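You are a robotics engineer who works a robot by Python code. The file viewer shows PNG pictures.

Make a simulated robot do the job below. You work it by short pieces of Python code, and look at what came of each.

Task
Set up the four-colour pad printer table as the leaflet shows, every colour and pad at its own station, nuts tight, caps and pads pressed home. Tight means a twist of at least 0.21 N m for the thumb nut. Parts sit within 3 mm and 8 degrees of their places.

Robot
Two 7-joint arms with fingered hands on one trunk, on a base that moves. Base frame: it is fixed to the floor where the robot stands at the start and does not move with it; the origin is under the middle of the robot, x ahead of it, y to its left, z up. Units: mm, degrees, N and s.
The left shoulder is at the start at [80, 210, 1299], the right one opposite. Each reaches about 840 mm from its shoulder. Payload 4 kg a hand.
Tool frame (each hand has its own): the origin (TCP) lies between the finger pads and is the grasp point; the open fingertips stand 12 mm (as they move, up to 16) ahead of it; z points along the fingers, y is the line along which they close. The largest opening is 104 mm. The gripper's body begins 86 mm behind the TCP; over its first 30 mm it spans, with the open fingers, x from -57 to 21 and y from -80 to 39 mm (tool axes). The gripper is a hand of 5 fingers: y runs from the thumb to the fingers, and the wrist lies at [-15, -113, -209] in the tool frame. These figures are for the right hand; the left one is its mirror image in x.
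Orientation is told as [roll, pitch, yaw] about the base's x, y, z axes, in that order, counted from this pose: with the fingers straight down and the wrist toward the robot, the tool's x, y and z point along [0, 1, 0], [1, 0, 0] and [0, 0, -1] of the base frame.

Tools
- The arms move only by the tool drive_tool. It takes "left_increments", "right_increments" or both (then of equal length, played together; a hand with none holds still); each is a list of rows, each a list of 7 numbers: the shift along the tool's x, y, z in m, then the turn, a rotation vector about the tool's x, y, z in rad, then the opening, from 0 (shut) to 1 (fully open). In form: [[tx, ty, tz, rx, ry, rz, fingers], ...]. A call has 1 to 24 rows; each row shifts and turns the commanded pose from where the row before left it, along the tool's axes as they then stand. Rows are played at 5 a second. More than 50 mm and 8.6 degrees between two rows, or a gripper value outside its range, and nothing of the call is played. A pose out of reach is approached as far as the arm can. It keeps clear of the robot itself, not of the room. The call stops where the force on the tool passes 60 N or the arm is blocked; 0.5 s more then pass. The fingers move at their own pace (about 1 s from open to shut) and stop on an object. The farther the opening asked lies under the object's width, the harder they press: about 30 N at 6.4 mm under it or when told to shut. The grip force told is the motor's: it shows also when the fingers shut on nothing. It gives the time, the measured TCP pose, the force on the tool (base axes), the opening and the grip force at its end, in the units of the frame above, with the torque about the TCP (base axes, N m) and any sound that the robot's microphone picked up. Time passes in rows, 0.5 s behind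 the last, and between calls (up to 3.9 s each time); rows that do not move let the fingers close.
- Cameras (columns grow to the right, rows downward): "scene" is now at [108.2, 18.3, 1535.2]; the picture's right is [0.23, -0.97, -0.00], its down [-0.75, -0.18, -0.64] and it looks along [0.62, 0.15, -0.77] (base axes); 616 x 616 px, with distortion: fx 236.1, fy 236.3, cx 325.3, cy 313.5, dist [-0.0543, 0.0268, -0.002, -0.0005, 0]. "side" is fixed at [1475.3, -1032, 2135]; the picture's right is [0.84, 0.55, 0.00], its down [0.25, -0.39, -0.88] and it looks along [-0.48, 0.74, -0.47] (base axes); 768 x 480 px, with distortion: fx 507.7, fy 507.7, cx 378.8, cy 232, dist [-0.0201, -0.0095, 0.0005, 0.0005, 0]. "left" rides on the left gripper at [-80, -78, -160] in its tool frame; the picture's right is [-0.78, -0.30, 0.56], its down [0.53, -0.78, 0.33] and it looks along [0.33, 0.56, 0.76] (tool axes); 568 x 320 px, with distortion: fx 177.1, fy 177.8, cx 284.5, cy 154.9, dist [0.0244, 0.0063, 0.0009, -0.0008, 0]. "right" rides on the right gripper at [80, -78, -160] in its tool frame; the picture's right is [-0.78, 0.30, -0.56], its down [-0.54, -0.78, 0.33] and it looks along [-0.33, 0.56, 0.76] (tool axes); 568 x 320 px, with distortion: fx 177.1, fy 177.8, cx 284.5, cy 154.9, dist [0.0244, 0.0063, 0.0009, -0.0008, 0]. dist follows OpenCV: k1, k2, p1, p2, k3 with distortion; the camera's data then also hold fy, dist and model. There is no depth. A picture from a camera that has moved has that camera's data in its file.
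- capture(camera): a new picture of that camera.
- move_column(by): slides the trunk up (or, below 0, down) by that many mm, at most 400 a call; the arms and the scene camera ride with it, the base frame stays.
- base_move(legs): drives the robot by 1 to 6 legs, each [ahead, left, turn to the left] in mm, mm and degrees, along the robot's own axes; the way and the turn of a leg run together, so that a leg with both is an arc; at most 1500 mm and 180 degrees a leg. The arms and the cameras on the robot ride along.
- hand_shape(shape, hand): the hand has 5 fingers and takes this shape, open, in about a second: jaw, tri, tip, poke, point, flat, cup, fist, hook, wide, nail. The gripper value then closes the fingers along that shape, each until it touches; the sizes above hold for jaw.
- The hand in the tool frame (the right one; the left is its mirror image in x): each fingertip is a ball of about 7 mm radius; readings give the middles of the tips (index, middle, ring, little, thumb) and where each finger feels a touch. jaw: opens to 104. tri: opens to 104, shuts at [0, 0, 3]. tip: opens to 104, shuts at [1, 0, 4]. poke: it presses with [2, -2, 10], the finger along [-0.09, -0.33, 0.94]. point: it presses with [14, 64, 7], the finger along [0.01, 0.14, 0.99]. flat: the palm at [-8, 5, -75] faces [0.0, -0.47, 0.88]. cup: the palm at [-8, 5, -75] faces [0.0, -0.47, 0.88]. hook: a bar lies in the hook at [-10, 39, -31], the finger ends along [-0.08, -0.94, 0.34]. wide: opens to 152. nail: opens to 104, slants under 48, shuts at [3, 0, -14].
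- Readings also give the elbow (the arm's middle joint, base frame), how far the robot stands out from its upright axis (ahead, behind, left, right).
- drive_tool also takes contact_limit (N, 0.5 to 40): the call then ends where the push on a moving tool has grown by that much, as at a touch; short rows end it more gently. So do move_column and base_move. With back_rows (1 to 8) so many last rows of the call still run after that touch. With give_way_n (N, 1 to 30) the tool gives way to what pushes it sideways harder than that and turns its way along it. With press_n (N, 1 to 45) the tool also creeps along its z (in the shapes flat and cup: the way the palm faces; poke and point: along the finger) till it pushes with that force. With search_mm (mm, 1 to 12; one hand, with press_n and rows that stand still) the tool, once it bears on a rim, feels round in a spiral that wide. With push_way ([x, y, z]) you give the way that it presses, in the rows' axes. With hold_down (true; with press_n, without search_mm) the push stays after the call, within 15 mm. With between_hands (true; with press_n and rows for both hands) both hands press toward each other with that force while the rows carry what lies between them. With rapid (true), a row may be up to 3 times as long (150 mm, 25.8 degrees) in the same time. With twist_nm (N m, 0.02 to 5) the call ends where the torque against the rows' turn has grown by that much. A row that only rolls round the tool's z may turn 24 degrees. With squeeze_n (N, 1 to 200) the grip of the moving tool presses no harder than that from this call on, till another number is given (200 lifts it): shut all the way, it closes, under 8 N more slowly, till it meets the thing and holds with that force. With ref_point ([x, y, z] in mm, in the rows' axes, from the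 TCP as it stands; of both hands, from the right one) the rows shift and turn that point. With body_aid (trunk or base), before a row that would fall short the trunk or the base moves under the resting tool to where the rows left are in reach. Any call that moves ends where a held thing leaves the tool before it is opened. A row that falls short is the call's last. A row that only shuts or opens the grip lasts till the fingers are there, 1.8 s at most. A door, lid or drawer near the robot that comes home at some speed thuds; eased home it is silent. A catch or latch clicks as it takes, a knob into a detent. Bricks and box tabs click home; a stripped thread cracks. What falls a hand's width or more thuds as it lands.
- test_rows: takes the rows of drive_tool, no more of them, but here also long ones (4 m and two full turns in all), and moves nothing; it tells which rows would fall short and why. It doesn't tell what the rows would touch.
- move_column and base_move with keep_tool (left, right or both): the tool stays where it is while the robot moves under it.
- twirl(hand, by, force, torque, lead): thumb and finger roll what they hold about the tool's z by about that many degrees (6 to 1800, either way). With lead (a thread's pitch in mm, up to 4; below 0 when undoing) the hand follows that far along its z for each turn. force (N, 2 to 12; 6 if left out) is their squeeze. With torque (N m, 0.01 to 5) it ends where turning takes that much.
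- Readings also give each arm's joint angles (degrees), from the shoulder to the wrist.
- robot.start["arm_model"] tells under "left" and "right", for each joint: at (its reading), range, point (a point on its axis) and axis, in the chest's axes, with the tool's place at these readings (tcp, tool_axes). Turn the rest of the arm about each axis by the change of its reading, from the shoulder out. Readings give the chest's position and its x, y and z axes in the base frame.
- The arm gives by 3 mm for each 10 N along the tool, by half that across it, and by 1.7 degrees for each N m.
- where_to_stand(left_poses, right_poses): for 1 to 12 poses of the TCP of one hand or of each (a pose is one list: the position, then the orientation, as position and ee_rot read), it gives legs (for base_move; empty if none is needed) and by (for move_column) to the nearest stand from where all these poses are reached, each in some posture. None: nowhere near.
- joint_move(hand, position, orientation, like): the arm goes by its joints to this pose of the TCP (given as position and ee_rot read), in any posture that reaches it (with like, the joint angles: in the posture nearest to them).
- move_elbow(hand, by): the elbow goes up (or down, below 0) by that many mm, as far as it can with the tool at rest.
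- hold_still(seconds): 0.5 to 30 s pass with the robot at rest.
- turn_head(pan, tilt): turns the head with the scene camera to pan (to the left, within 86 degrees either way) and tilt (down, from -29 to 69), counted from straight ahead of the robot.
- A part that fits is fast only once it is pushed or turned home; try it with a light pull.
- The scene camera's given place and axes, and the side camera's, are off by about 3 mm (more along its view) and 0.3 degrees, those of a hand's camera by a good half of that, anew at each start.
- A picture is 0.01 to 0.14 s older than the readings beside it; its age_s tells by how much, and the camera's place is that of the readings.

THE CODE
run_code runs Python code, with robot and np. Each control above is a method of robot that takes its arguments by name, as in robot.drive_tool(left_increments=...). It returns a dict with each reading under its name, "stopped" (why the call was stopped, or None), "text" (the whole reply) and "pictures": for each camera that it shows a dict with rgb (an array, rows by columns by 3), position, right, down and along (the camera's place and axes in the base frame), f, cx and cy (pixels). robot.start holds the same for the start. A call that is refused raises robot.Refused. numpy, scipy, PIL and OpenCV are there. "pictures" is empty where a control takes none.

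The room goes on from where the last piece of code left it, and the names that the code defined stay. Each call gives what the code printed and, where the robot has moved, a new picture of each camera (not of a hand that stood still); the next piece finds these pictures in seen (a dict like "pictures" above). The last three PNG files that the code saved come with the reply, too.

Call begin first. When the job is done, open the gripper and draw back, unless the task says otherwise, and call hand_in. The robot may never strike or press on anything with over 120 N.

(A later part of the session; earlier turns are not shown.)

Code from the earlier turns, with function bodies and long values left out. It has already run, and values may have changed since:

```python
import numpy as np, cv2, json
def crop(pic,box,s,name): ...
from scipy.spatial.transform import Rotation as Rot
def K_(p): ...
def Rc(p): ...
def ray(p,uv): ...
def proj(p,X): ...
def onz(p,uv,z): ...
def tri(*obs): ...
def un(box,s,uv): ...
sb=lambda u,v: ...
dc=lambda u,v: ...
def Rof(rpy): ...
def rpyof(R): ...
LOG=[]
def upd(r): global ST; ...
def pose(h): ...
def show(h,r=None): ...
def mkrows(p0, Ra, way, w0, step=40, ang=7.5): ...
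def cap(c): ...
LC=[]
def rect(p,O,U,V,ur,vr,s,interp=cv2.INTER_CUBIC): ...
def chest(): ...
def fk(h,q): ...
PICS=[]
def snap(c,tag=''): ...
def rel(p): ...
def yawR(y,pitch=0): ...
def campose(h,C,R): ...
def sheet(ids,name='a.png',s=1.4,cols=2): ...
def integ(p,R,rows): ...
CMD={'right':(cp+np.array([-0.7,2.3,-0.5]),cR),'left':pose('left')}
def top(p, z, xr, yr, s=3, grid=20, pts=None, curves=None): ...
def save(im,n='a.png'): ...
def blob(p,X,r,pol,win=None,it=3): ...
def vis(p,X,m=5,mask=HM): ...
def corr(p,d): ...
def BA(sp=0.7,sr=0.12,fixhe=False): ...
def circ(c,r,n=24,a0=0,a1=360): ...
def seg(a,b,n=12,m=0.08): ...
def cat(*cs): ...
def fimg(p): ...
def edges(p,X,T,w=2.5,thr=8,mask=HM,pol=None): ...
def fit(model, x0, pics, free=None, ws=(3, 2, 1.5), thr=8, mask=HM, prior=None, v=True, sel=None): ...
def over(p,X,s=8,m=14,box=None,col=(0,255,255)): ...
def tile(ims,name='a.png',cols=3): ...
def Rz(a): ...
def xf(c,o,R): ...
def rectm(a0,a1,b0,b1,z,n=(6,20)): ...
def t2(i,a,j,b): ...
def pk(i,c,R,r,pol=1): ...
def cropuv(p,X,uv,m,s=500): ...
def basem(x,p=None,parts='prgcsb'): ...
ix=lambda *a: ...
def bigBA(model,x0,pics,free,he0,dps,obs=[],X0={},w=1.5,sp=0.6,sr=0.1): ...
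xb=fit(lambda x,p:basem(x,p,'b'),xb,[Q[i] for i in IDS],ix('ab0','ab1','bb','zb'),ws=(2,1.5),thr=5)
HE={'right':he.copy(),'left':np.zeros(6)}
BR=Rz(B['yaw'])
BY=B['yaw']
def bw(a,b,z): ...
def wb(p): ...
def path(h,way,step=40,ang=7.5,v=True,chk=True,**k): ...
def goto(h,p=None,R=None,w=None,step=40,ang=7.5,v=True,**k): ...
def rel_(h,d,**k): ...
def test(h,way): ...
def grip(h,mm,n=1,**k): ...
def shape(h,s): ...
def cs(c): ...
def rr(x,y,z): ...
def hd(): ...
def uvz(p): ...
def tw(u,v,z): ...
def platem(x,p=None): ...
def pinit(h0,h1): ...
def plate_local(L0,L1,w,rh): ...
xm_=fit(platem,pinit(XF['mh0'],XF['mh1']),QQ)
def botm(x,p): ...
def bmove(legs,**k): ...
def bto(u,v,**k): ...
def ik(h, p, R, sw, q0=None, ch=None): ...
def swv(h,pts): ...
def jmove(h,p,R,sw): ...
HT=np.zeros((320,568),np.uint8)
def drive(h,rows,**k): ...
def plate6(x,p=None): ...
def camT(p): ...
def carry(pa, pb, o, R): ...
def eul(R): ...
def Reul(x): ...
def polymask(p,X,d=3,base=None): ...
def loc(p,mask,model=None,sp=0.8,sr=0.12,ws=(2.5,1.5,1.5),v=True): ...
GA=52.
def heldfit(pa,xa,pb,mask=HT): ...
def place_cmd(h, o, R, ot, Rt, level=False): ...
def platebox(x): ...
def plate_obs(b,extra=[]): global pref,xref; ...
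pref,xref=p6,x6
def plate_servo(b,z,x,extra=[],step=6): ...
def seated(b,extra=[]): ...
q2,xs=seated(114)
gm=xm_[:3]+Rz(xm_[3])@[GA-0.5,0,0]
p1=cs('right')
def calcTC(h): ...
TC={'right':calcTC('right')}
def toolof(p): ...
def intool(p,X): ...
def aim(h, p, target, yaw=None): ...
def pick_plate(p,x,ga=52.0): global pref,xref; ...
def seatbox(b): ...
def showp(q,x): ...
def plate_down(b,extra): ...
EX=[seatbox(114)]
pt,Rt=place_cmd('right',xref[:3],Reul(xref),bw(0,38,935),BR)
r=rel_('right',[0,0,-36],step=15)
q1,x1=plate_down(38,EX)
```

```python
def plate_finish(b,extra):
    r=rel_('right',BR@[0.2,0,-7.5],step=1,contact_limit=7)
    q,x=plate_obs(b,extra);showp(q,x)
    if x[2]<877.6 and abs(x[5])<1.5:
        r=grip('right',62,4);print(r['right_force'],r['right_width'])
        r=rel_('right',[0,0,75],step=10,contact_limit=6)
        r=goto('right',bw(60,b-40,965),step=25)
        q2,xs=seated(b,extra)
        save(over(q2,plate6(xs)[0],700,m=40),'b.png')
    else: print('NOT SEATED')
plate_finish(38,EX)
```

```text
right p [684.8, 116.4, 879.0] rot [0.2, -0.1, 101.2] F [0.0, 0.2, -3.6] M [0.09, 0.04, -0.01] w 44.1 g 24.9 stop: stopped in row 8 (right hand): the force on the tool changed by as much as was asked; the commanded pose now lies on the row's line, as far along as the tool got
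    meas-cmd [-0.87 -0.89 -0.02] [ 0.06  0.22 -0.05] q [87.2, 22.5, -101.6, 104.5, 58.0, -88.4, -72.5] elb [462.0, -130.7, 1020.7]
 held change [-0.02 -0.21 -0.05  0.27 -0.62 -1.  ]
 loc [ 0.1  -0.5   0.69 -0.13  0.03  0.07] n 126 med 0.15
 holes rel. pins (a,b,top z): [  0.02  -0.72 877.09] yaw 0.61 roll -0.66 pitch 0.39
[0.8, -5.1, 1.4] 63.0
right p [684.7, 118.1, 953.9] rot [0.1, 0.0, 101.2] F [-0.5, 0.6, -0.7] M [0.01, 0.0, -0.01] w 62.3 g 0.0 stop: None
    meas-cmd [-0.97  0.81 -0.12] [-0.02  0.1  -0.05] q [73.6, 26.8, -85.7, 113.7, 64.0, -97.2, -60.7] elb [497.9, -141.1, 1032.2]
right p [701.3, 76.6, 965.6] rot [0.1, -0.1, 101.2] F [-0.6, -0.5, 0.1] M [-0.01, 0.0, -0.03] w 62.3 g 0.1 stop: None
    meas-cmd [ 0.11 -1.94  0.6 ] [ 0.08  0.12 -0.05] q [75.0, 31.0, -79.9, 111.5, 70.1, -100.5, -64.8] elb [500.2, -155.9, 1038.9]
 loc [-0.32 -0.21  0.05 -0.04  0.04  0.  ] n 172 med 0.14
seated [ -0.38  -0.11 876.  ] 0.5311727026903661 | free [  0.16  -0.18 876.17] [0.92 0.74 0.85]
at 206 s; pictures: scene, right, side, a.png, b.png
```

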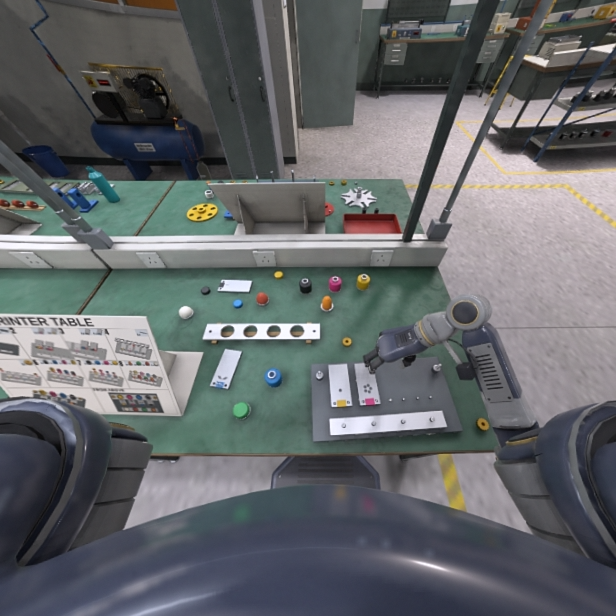

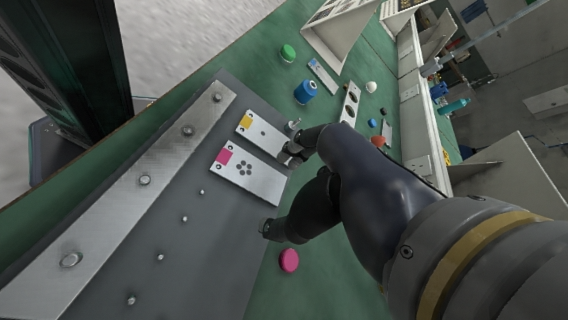

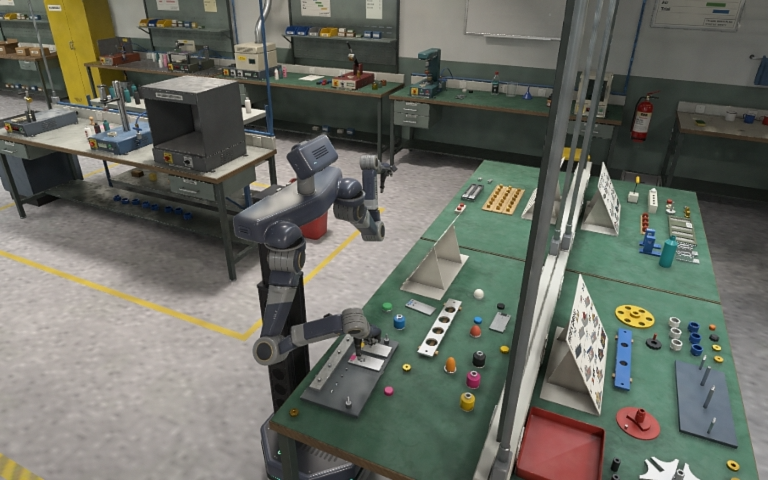

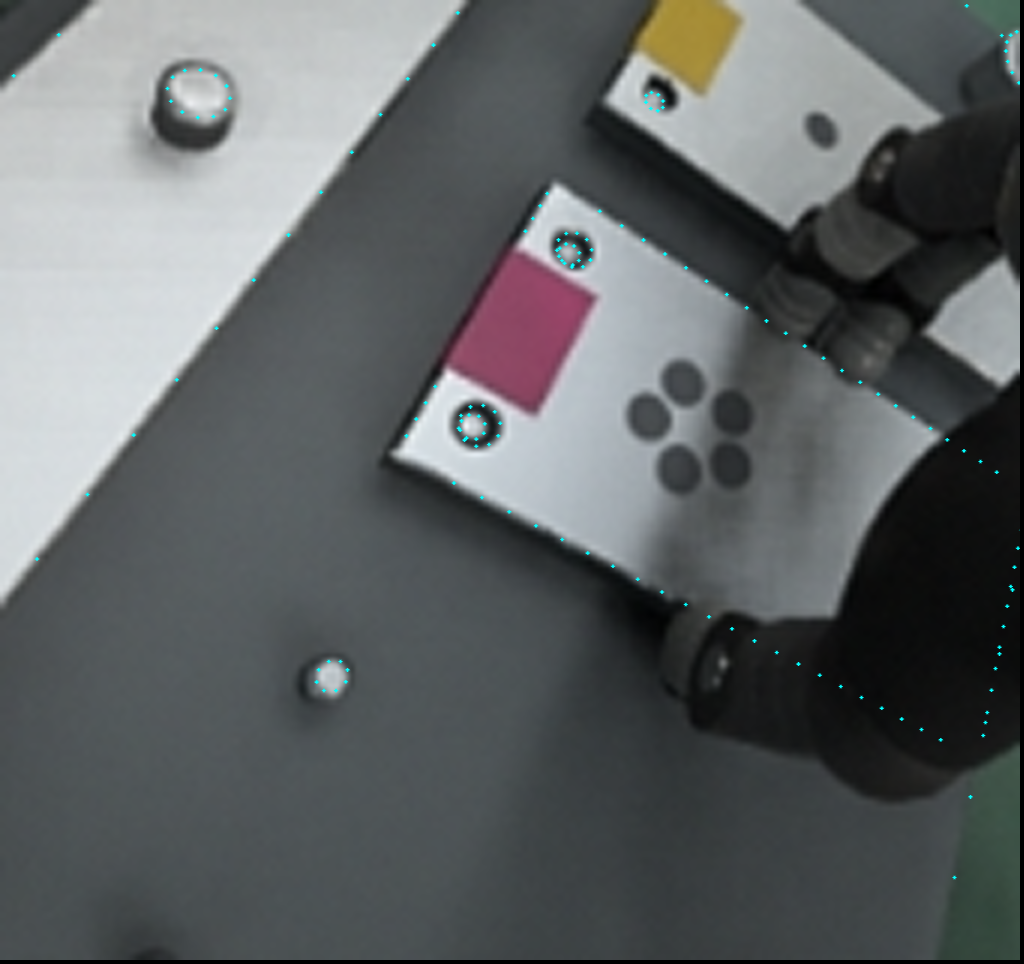

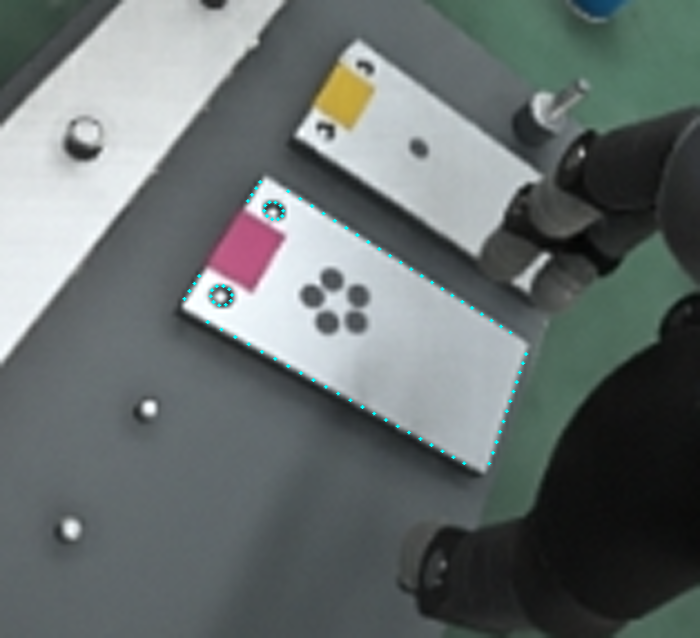

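```python
SC=snap('scene')
save(top(SC,860,(480,1130),(-240,860),1.5,grid=50),'a.png')
save(top(seen['side'],860,(480,1130),(-240,860),1.5,grid=50),'b.png')
print(uvz(LC[0]),uvz(LC[1]),uvz(LC[2]))
```

```text
[ 268.43 1218.02 1111.  ] [ 253.94  785.36 1119.12] [ 99.43 785.02 867.07]
at 208 s; pictures: a.png, b.png
```

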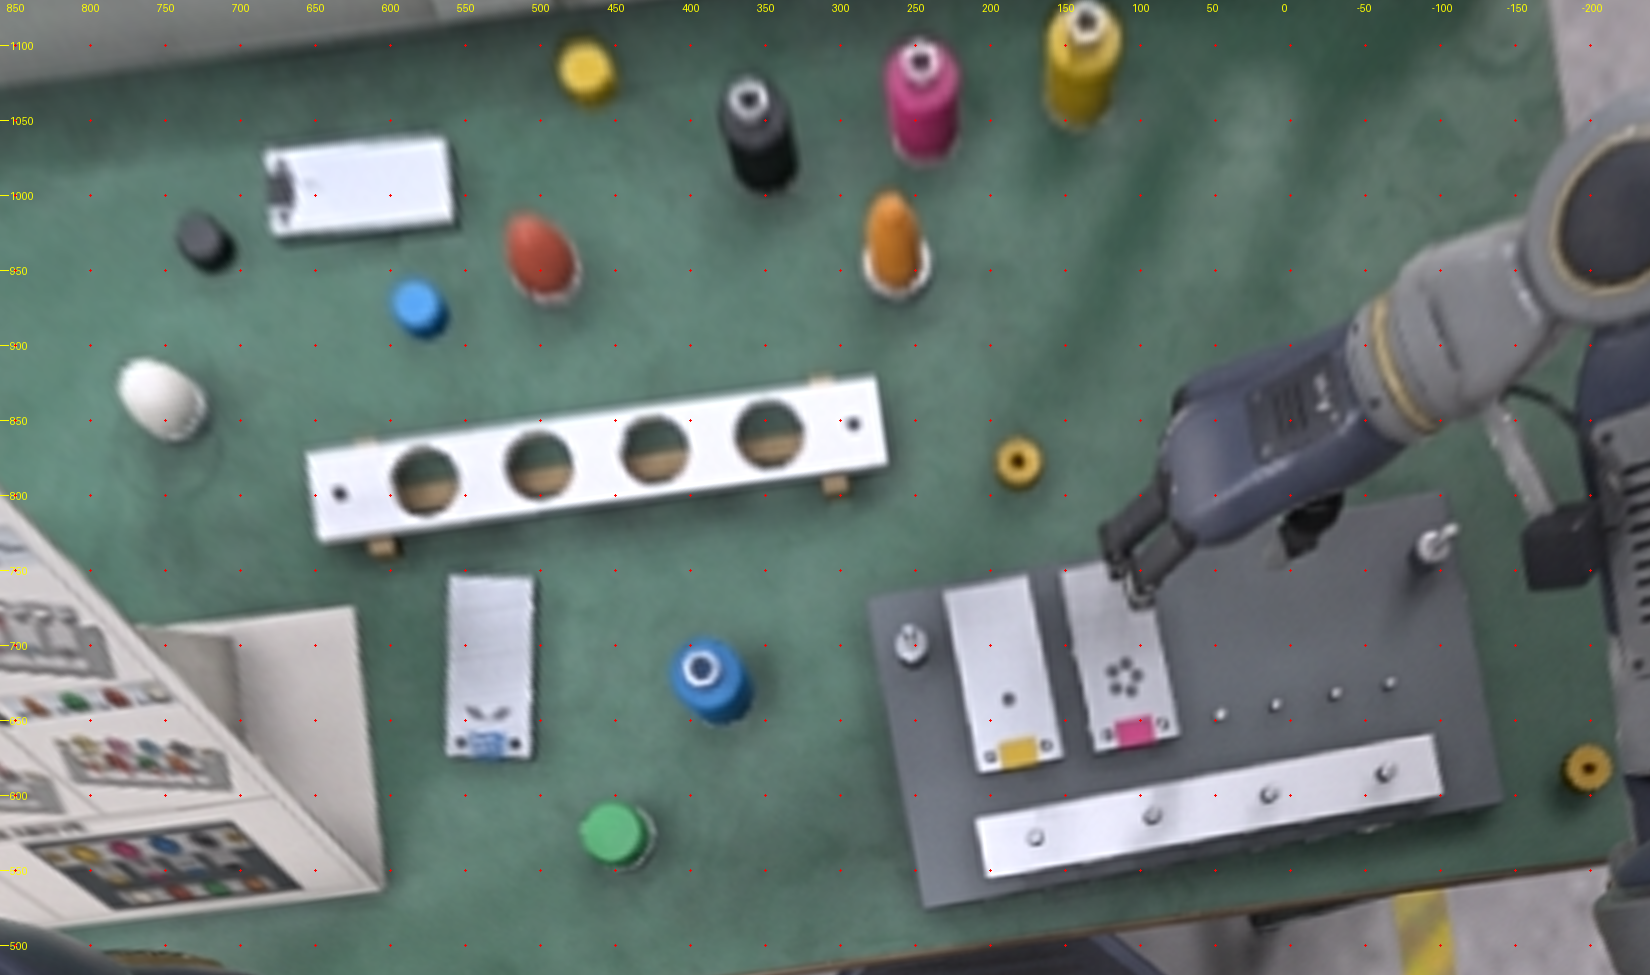

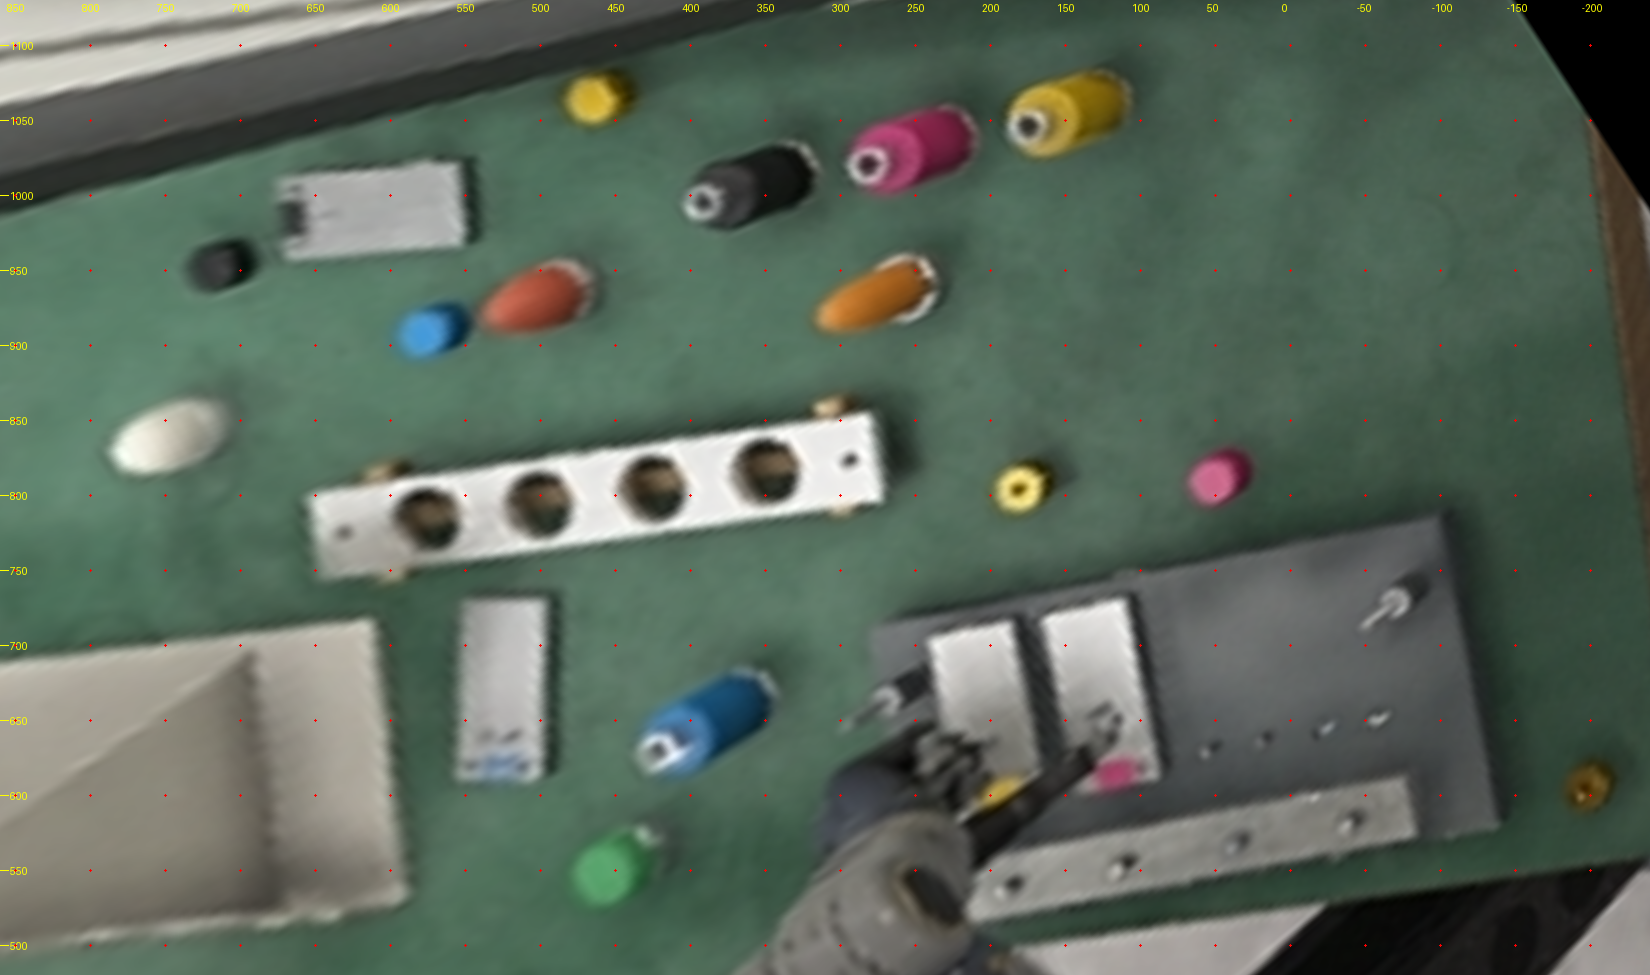

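```python
r=goto('right',[690,250,975],yawR(95),w=68/104)
pa=cs('right')
r=goto('right',[680,400,975],yawR(90))
pb=cs('right')
r=goto('right',[678,510,945],yawR(89.5))
pc=cs('right')
x0=[626,530,859,-0.5,0,0]
save(top(pc,859,(590,780),(460,620),4,grid=10),'a.png')
```

```text
right p [687.8, 247.2, 974.3] rot [0.1, 0.2, 95.0] F [-1.4, -0.1, 0.3] M [0.03, -0.01, -0.01] w 67.5 g 0.0 stop: None
    meas-cmd [-2.2 -2.8 -0.7] [-0.21  0.08 -0.  ] q [35.1, 31.8, -73.8, 109.9, 54.6, -84.3, -31.9] elb [586.1, -97.5, 1038.3]
right p [680.8, 399.5, 974.9] rot [-0.1, 0.1, 90.2] F [0.6, -0.2, 0.5] M [0.02, 0.03, -0.01] w 67.5 g 0.1 stop: None
    meas-cmd [ 0.8 -0.5 -0.1] [-0.1 -0.1  0.2] q [-1.5, 44.8, -65.5, 91.0, 47.8, -71.1, -8.8] elb [665.6, 6.3, 1080.2]
right p [676.9, 509.1, 944.8] rot [-0.1, 0.1, 89.8] F [-0.2, 0.0, -0.2] M [-0.02, -0.04, -0.03] w 67.5 g 0.0 stop: None
    meas-cmd [-1.1 -0.9 -0.2] [-0.1 -0.1  0.3] q [-24.0, 52.9, -60.2, 64.6, 48.7, -59.1, -7.7] elb [668.8, 95.1, 1110.1]
at 216 s; pictures: scene, right, side, a.png
```

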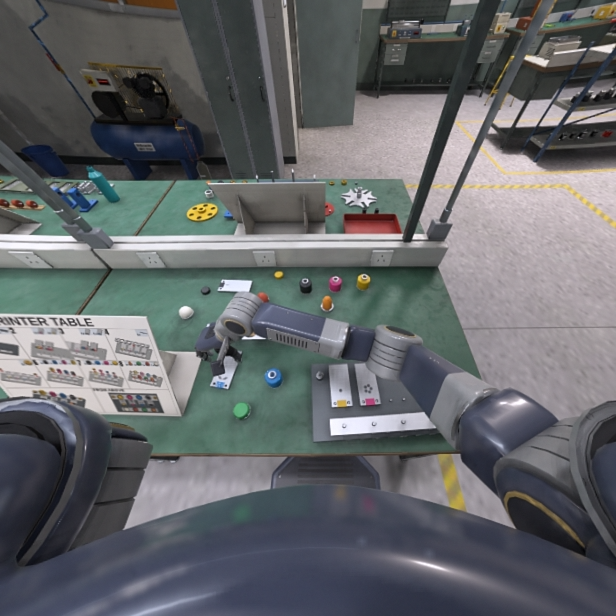

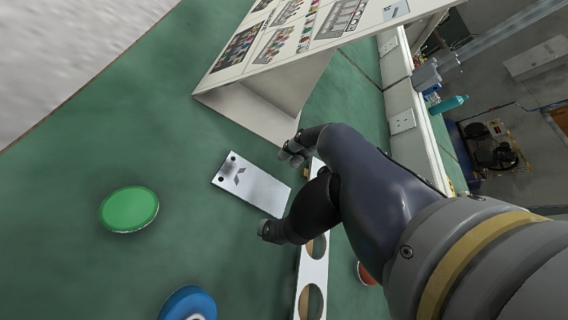

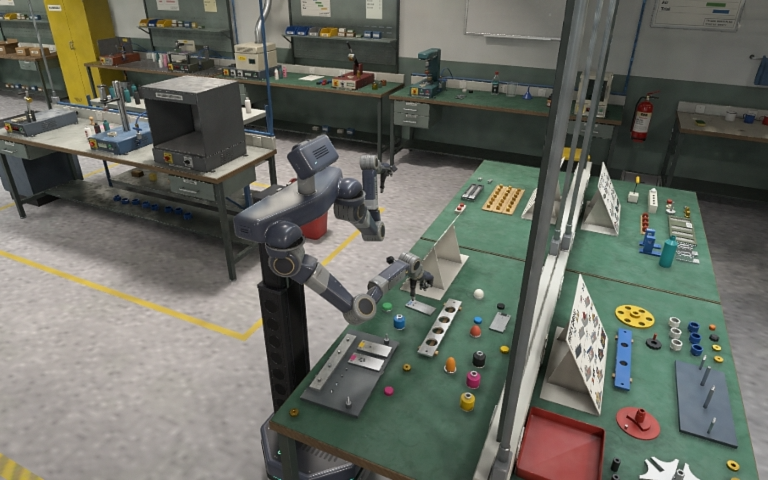

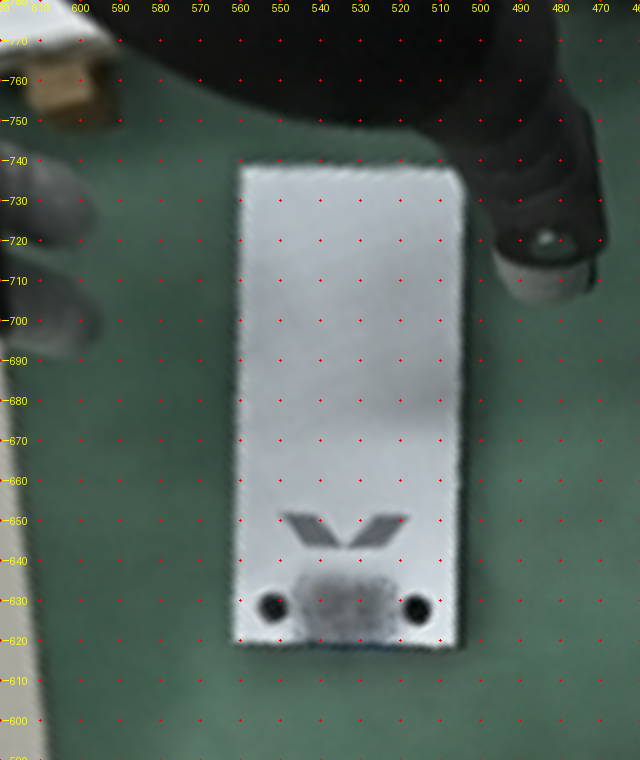

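```python
x1=fit(plate6,[628,534,859,-1,0,0],[pc],[0,1,3],mask=HT)
g=x1[:3]+Rz(x1[3])@[52,0,0]
r=goto('right',[g[0],g[1],905],yawR(x1[3]+90),step=12,contact_limit=6)
p1=cs('right');x1=fit(plate6,x1,[p1],[0,1,3],mask=HT)
pick_plate(p1,x1,52.4)
```

```text
fit [627.91 533.86 859.    -0.97   0.     0.  ] sd [0.14 0.09 0.12] n [70] med px 0.08
right p [679.2, 531.9, 904.5] rot [0.1, 0.1, 89.2] F [0.9, 0.5, -0.1] M [-0.03, 0.0, -0.05] w 67.5 g 0.0 stop: None
    meas-cmd [-0.7  -1.08 -0.5 ] [-0.1   0.1   0.17] q [-29.7, 53.3, -60.2, 53.2, 50.5, -51.4, -10.6] elb [658.6, 118.9, 1112.2]
 fit [628.48 534.78 859.    -0.91   0.     0.  ] sd [0.1  0.1  0.13] n [59] med px 0.10
right p [681.0, 533.4, 874.9] rot [0.1, 0.1, 89.2] F [-0.1, 0.1, -1.2] M [0.0, 0.0, 0.0] w 67.5 g 0.0 stop: None
    meas-cmd [-0.82  0.1  -0.63] [-0.1  0.1  0.3] q [-31.6, 51.9, -59.6, 48.1, 51.5, -47.2, -13.9] elb [649.8, 123.6, 1106.6]
 fit [628.24 534.5  859.    -0.83   0.     0.  ] sd [0.09 0.1  0.15] n [51] med px 0.12
in tool [52.17 -0.41 17.14]
right p [682.0, 532.8, 861.3] rot [0.1, 0.0, 89.2] F [-0.4, 0.4, 2.0] M [0.04, -0.04, -0.01] w 67.2 g 0.1 stop: stopped in row 7 (right hand): the force on the tool changed by as much as was asked; the commanded pose now lies on the row's line, as far along as the tool got
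    meas-cmd [ 0.01 -0.   -0.02] [0.   0.1  0.32] q [-32.2, 51.1, -59.3, 46.1, 51.9, -45.3, -15.4] elb [646.1, 121.5, 1103.7]
46.1 24.5 [-0.2, 0.2, 2.0] [[9.0, 29.3, 4.1], [-8.7, 28.9, 4.1], None, None, [-0.1, -26.6, 2.8]]
 fit [628.24 534.8  859.    -1.27   0.     0.  ] sd [0.09 0.11 0.23] n [47] med px 0.16
in tool [53.04  1.06  3.14] [681.28 533.03 862.04]
right p [681.8, 531.7, 876.5] rot [0.1, 0.2, 89.2] F [0.5, -0.9, -4.9] M [0.02, 0.01, 0.0] w 44.9 g 25.0 stop: None
    meas-cmd [-0.19 -1.1  -0.32] [-0.2   0.1   0.32] q [-31.1, 51.6, -59.3, 49.0, 50.9, -47.8, -13.7] elb [649.1, 117.3, 1104.6]
[[8.8, 28.2, 4.4], [-8.4, 29.4, 4.2], None, None, [0.1, -27.2, 2.2]]
 held change [-0.29 -0.26 -0.08  0.69 -0.23 -0.68]
[628.31 533.22 872.95  -0.61  -0.26  -0.67]
at 230 s; pictures: scene, right, side, a.png
```

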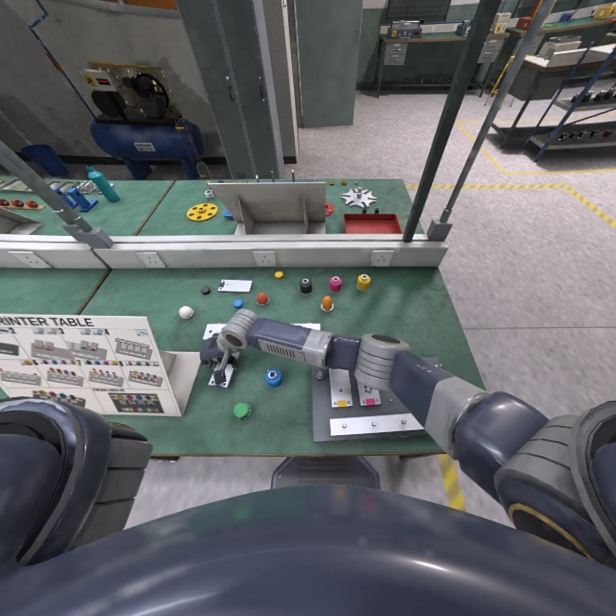

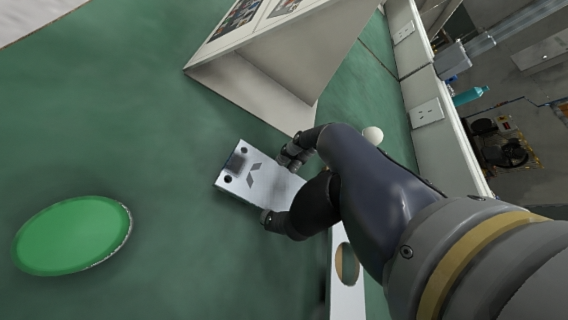

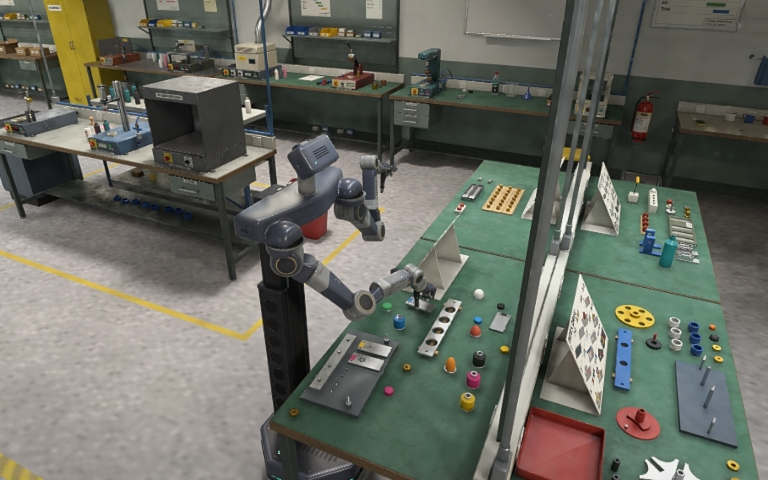

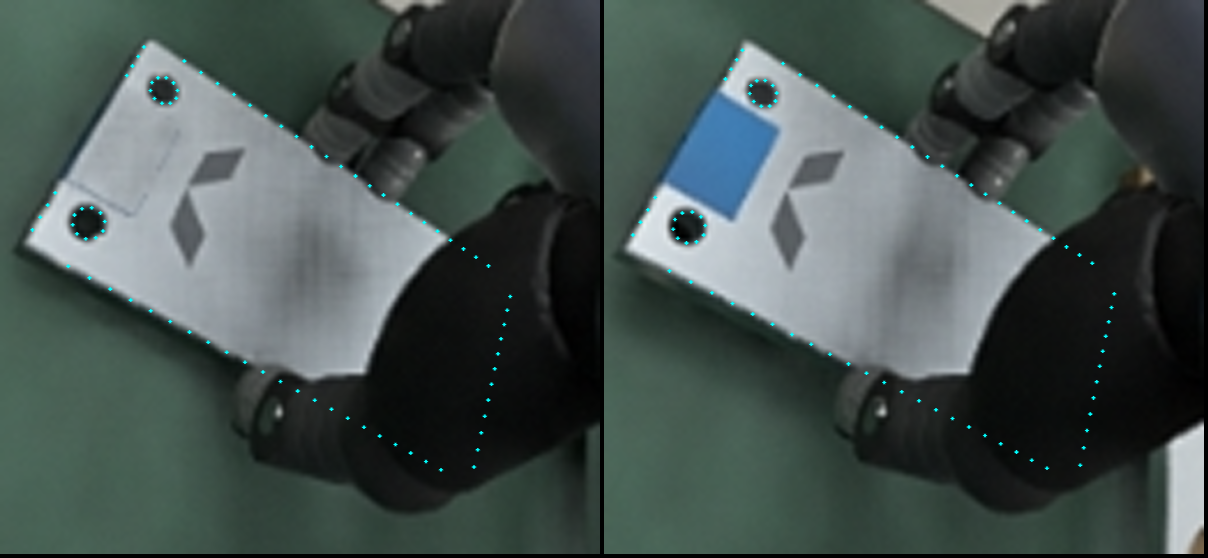

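```python
EX=[seatbox(114),seatbox(38)]
pt,Rt=place_cmd('right',xref[:3],Reul(xref),bw(0,-38,942),BR)
r=rel_('right',[0,-10,70],step=15)
r=goto('right',pt,Rt,step=25)
r=rel_('right',[0,0,-43],step=15)
q1,x1=plate_down(-38,EX)
```

```text
right p [682.0, 522.3, 947.6] rot [0.1, 0.1, 89.2] F [-0.2, -0.7, -5.3] M [-0.02, -0.02, 0.02] w 44.7 g 25.2 stop: None
    meas-cmd [ 0.01 -0.5   0.78] [-0.1   0.1   0.32] q [-26.8, 54.5, -58.1, 60.9, 48.9, -58.7, -8.1] elb [667.8, 108.8, 1114.3]
right p [680.2, 522.2, 949.9] rot [0.1, 0.2, 89.3] F [0.3, 0.3, 0.4] M [0.0, -0.01, 0.02] w 10.2 g 0.0 stop: stopped in row 2 (right hand): the held thing left the tool; the commanded pose is now the measured one
    meas-cmd [0. 0. 0.] [0. 0. 0.] q [-26.4, 55.0, -59.0, 61.3, 49.6, -58.9, -7.7] elb [671.0, 108.7, 1118.8]
right p [681.8, 521.1, 908.3] rot [0.1, 0.1, 89.3] F [-0.1, -0.1, 0.2] M [-0.01, 0.0, -0.02] w 0.0 g 25.6 stop: None
    meas-cmd [ 1.6 -1.1  1.4] [ 0.1 -0.  -0. ] q [-27.6, 51.8, -59.1, 56.5, 49.0, -53.4, -10.9] elb [659.7, 107.1, 1104.2]
 held change [0. 0. 0. 0. 0. 0.]
code26:11: RuntimeWarning: invalid value encountered in cast
  h=cv2.convexHull(np.round(proj(p,X)).astype(np.int32));t=np.zeros_like(m);cv2.fillPoly(t,[h],1)
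 loc [0. 0. 0. 0. 0. 0.] n 0 med nan
 holes rel. pins (a,b,top z): [ 71.73 484.34 903.31] yaw -11.30 roll -0.26 pitch -0.60
right p [697.8, 40.1, 892.6] rot [0.0, 0.1, 100.6] F [0.4, 0.3, -1.0] M [-0.01, -0.01, 0.0] w 0.0 g 24.5 stop: None
    meas-cmd [-0.89 -2.84  2.01] [ 0.12 -0.08 -0.  ] q [92.8, 18.9, -87.4, 103.2, 57.4, -103.0, -85.2] elb [448.3, -107.0, 1015.3]
 held change [-0.17  0.2   0.06  2.79  0.13  4.8 ]
 loc [-0.39 -0.52  0.52 -0.04  0.19  0.09] n 161 med 0.18
 holes rel. pins (a,b,top z): [ -2.34  -1.8  892.66] yaw 2.63 roll 0.04 pitch 3.94
right p [700.4, 40.1, 884.4] rot [0.1, 0.2, 97.7] F [0.2, 0.1, -0.4] M [-0.01, 0.0, -0.02] w 0.0 g 24.6 stop: None
    meas-cmd [-0.81 -2.63  0.97] [-0.   -0.   -0.25] q [96.0, 17.3, -89.5, 102.5, 55.4, -101.6, -85.2] elb [441.7, -100.4, 1008.8]
 held change [ 0.1  -0.13 -0.01 -2.06  0.   -6.05]
 loc [ 0.06 -0.31 -0.16 -0.1  -0.04  0.  ] n 166 med 0.17
 holes rel. pins (a,b,top z): [ -0.11   4.67 874.68] yaw -4.92 roll -0.22 pitch -6.77
right p [701.4, 40.7, 894.8] rot [0.1, -0.3, 102.6] F [-0.6, 0.4, 0.8] M [0.01, -0.01, -0.01] w 0.0 g 25.3 stop: None
    meas-cmd [-0.06 -2.    0.55] [ 0.49  0.11 -0.26] q [88.7, 20.6, -84.6, 102.1, 59.4, -103.4, -85.6] elb [456.9, -114.0, 1016.2]
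 held change [-0.51  0.1   0.04  0.35  0.08  0.46]
 loc [-0.27 -0.34 -0.35 -0.01  0.11  0.11] n 165 med 0.18
 holes rel. pins (a,b,top z): [ -0.54  -2.3  891.06] yaw 2.27 roll 0.32 pitch -0.29
right p [702.5, 41.1, 888.8] rot [0.1, -0.3, 102.5] F [-0.7, -0.3, 0.0] M [-0.02, -0.01, -0.03] w 0.0 g 25.1 stop: None
    meas-cmd [ 0.64 -1.67  0.05] [ 0.49  0.11 -0.36] q [88.8, 20.4, -85.0, 101.1, 58.9, -102.7, -86.4] elb [456.9, -114.0, 1016.2]
 held change [-1.1   4.49  0.05  2.9   0.14 -2.35]
 loc [-0.57 -0.07 -0.87  0.06  0.15 -0.02] n 165 med 0.17
 holes rel. pins (a,b,top z): [  0.93  -0.34 882.89] yaw 4.82 roll 0.42 pitch -3.07
(0.6, 0) [-0.7, 0.7, 0.7]
 held change [-0.3   2.56  0.04 -0.4   0.07  1.49]
 loc [ 0.11 -0.44 -1.08 -0.    0.04  0.  ] n 164 med 0.15
 holes rel. pins (a,b,top z): [  1.34   0.8  886.96] yaw 1.50 roll 0.26 pitch 0.86
(0.6, 0.6) [-0.5, -0.2, -0.3]
 held change [-1.33  2.71  0.03  3.06  0.04 -1.32]
 loc [-0.33  0.4   1.01 -0.03  0.16 -0.04] n 159 med 0.20
 holes rel. pins (a,b,top z): [  0.81  -0.84 884.38] yaw 4.96 roll 0.26 pitch -2.04
(0, 0.6) [0.2, -0.2, -0.6]
 held change [-0.22  0.34  0.    1.52 -0.07  0.36]
 loc [ 0.16  0.41  1.01 -0.03  0.06  0.  ] n 160 med 0.15
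 holes rel. pins (a,b,top z): [  1.23  -2.19 885.85] yaw 3.43 roll 0.12 pitch -0.26
(0.9, -0.5) [0.5, 0.3, -0.1]
 held change [0.21 0.01 0.01 0.83 0.01 0.73]
 loc [ 0.37  0.82  0.43 -0.09  0.12  0.04] n 164 med 0.14
 holes rel. pins (a,b,top z): [  2.08  -3.49 886.89] yaw 2.73 roll 0.16 pitch 0.06
(-0.6, 0) [-0.1, -0.9, 0.0]
 held change [-0.18  1.7   0.03 -1.31  0.01  0.64]
 loc [ 0.   -0.37  0.79  0.03  0.1   0.04] n 166 med 0.18
 holes rel. pins (a,b,top z): [  0.51   1.46 885.79] yaw 0.63 roll 0.31 pitch -0.13
(-0.3, -0.6) [-0.5, 0.3, 0.5]
 held change [ 0.58  0.3   0.01  0.85 -0.05  2.27]
 loc [-0.76  0.32  1.86 -0.03  0.08 -0.06] n 164 med 0.16
 holes rel. pins (a,b,top z): [  0.89  -3.37 887.01] yaw 2.78 roll 0.27 pitch 1.51
(1.3, 0.3) [-0.7, 0.2, 0.0]
 held change [-2.01  2.89  0.04  1.94  0.09 -2.96]
 loc [-0.13 -0.06  0.49 -0.05 -0.09 -0.02] n 165 med 0.12
 holes rel. pins (a,b,top z): [  1.49  -0.01 882.46] yaw 3.83 roll 0.27 pitch -3.60
(0, 0) [0.5, -0.4, -1.5]
 held change [-1.61  3.56  0.05  3.02  0.14  0.41]
 loc [ 0.98  0.47  0.05 -0.11 -0.07  0.01] n 156 med 0.13
 holes rel. pins (a,b,top z): [  0.52  -1.   886.13] yaw 4.94 roll 0.31 pitch -0.27
at 271 s; pictures: scene, right, side, a.png
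```

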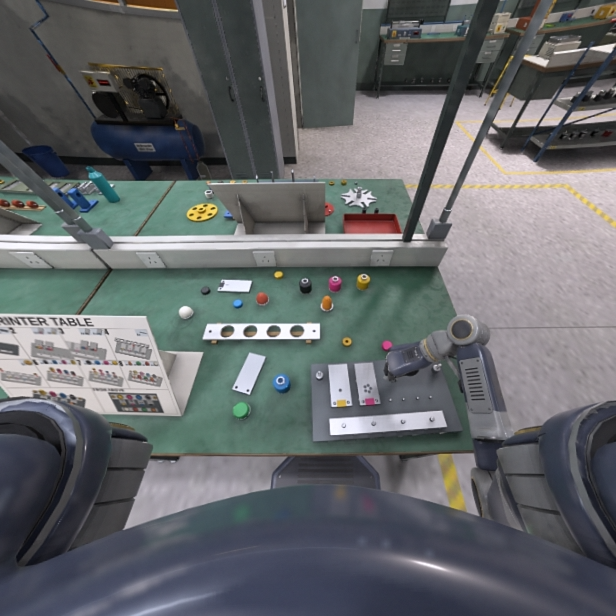

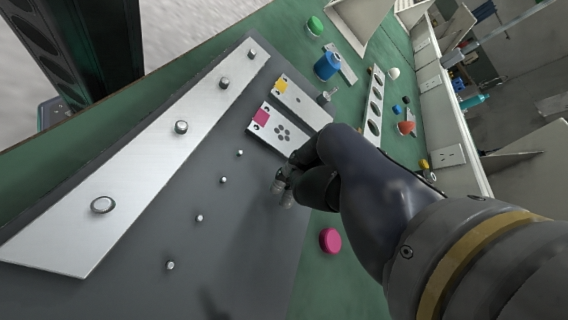

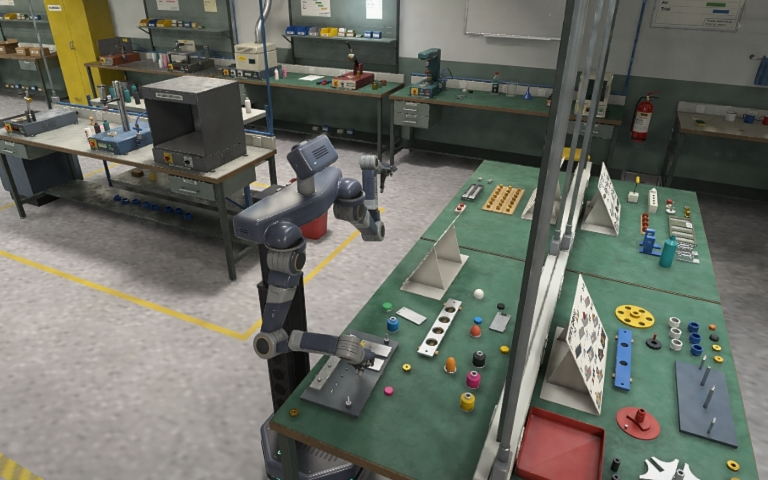

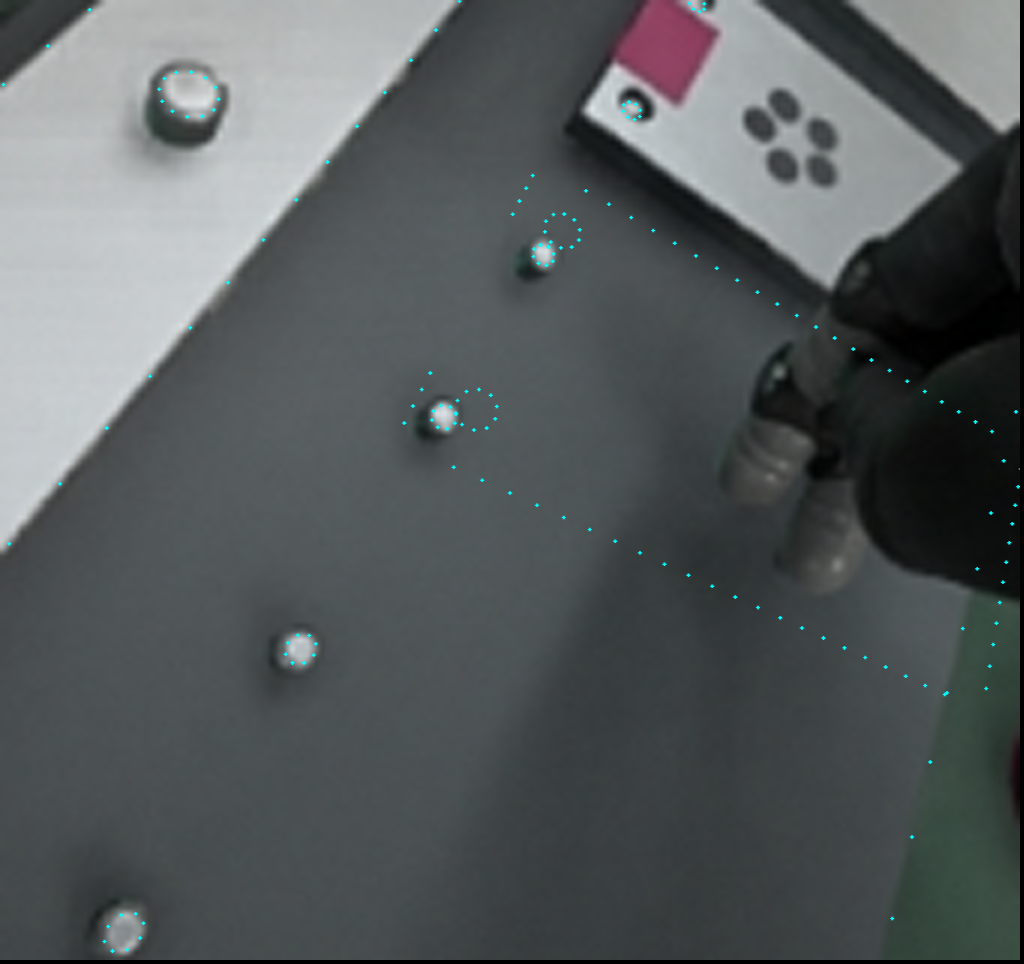

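```python
for l in LOG[-40:]:
    if 'time' in l and 228<l['time']<250:
        t=l['text'];extra=[s for s in t.split('\n') if not s.startswith(('left_','right_','right j','trunk','robot','stands','chest','head','time'))]
        print(l['time'],l['right_position'],l['right_force'],l['right_width'],l.get('right_touch'),l['right_fingertips'][:2],l['right_fingertips'][4],extra)
def extra_(r): return [s for s in r['text'].split('\n') if not s.startswith(('left_','right_','right j','left j','trunk','robot','stands','chest','head','time','stopped in'))]
_drive0=drive
def drive(h,rows,**k):
    r=_drive0(h,rows,**k);e=extra_(r)
    if e: print('  >>',e)
    if r['stopped'] and not('changed by as much' in r['stopped'] or 'twist_nm' in k or 'search_mm' in k): show(h,r);raise Exception('STOP: '+r['stopped'])
    return r
def guard(r):
    if r['stopped']: raise Exception('unexpected stop '+r['stopped'])
    return r
r=rel_('right',[0,0,80],step=20)
r=goto('right',w=68/104)
pa=cs('right')
r=goto('right',[690,250,985],yawR(95))
pb=cs('right')
r=goto('right',[680,400,985],yawR(90))
pc=cs('right')
save(top(pc,859,(520,800),(300,620),4,grid=10),'a.png')
```

```text
228.2 [682.2, 532.5, 861.2] [-0.2, 0.2, 2.0] 46.1 [[9.0, 29.3, 4.1], [-8.7, 28.9, 4.1], None, None, [-0.1, -26.6, 2.8]] [[9.0, 32.6, 3.5], [-8.6, 33.3, 4.2]] [-0.9, -31.3, 2.4] []
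230.0 [681.8, 531.7, 876.5] [0.5, -0.9, -4.9] 44.9 [[8.8, 28.2, 4.4], [-8.4, 29.4, 4.2], None, None, [0.1, -27.2, 2.2]] [[9.0, 32.6, 3.5], [-8.0, 32.5, 4.5]] [-0.9, -31.3, 2.4] []
233.7 [682.0, 522.3, 947.6] [-0.2, -0.7, -5.3] 44.7 [[9.2, 27.6, 3.8], [-8.1, 28.2, 3.8], None, None, [1.3, -27.6, 4.3]] [[9.2, 32.4, 4.3], [-8.1, 32.3, 3.9]] [1.1, -31.7, 3.4] []
234.6 [680.2, 522.2, 949.9] [0.3, 0.3, 0.4] 10.2 None [[8.1, 14.9, 4.9], [-8.4, 12.1, 3.9]] [0.5, -11.9, 2.7] ['stopped in row 2 (right hand): the held thing left the tool; the commanded pose is now the measured one']
235.9 [681.8, 521.1, 908.3] [-0.1, -0.1, 0.2] 0.0 None [[5.1, 6.1, 4.1], [-8.5, 1.6, 2.8]] [-1.0, 0.2, 1.1] []
241.6 [685.1, 376.9, 902.7] [0.1, 0.3, -0.7] 0.0 None [[10.0, 7.8, 4.2], [-8.9, -0.3, 2.4]] [1.2, 1.3, 1.3] []
247.0 [691.0, 236.1, 902.0] [-4.9, 10.5, 6.5] 0.0 [None, None, None, None, [4.0, 16.9, -13.3]] [[10.9, 0.6, 2.2], [-10.0, -8.1, -1.4]] [1.6, 24.6, -11.0] []
right p [704.4, 39.4, 969.4] rot [0.2, 0.0, 102.5] F [-0.3, 0.0, 0.2] M [0.03, -0.01, 0.03] w 0.0 g 25.3 stop: None
    meas-cmd [ 2.54 -3.37  0.65] [ 0.17  0.14 -0.36] q [80.5, 37.7, -82.0, 109.8, 77.2, -100.2, -69.4] elb [492.7, -187.3, 1059.6]
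right p [704.2, 39.3, 969.0] rot [0.2, -0.1, 102.5] F [-0.1, 0.0, -1.0] M [0.02, 0.01, -0.01] w 71.5 g 0.0 stop: None
    meas-cmd [ 2.34 -3.47  0.25] [ 0.27  0.16 -0.36] q [80.6, 37.6, -82.0, 109.7, 77.2, -100.3, -69.6] elb [492.7, -187.3, 1059.6]
right p [689.4, 246.1, 988.9] rot [-0.1, -0.2, 95.0] F [-0.5, -0.2, -0.1] M [0.03, 0.03, -0.02] w 71.6 g 0.0 stop: None
    meas-cmd [-0.6 -3.9  3.9] [ 0.21 -0.08 -0.  ] q [35.9, 37.2, -76.0, 110.9, 58.7, -82.3, -28.6] elb [608.0, -111.1, 1058.1]
right p [678.8, 397.9, 986.9] rot [0.2, 0.1, 89.9] F [0.6, -0.2, -0.7] M [-0.02, 0.0, 0.04] w 71.5 g 0.0 stop: None
    meas-cmd [-1.2 -2.1  1.9] [-0.1  0.2 -0.1] q [-0.4, 47.2, -67.3, 92.2, 49.7, -71.2, -6.5] elb [677.9, 0.4, 1087.2]
at 280 s; pictures: scene, right, side, a.png
```

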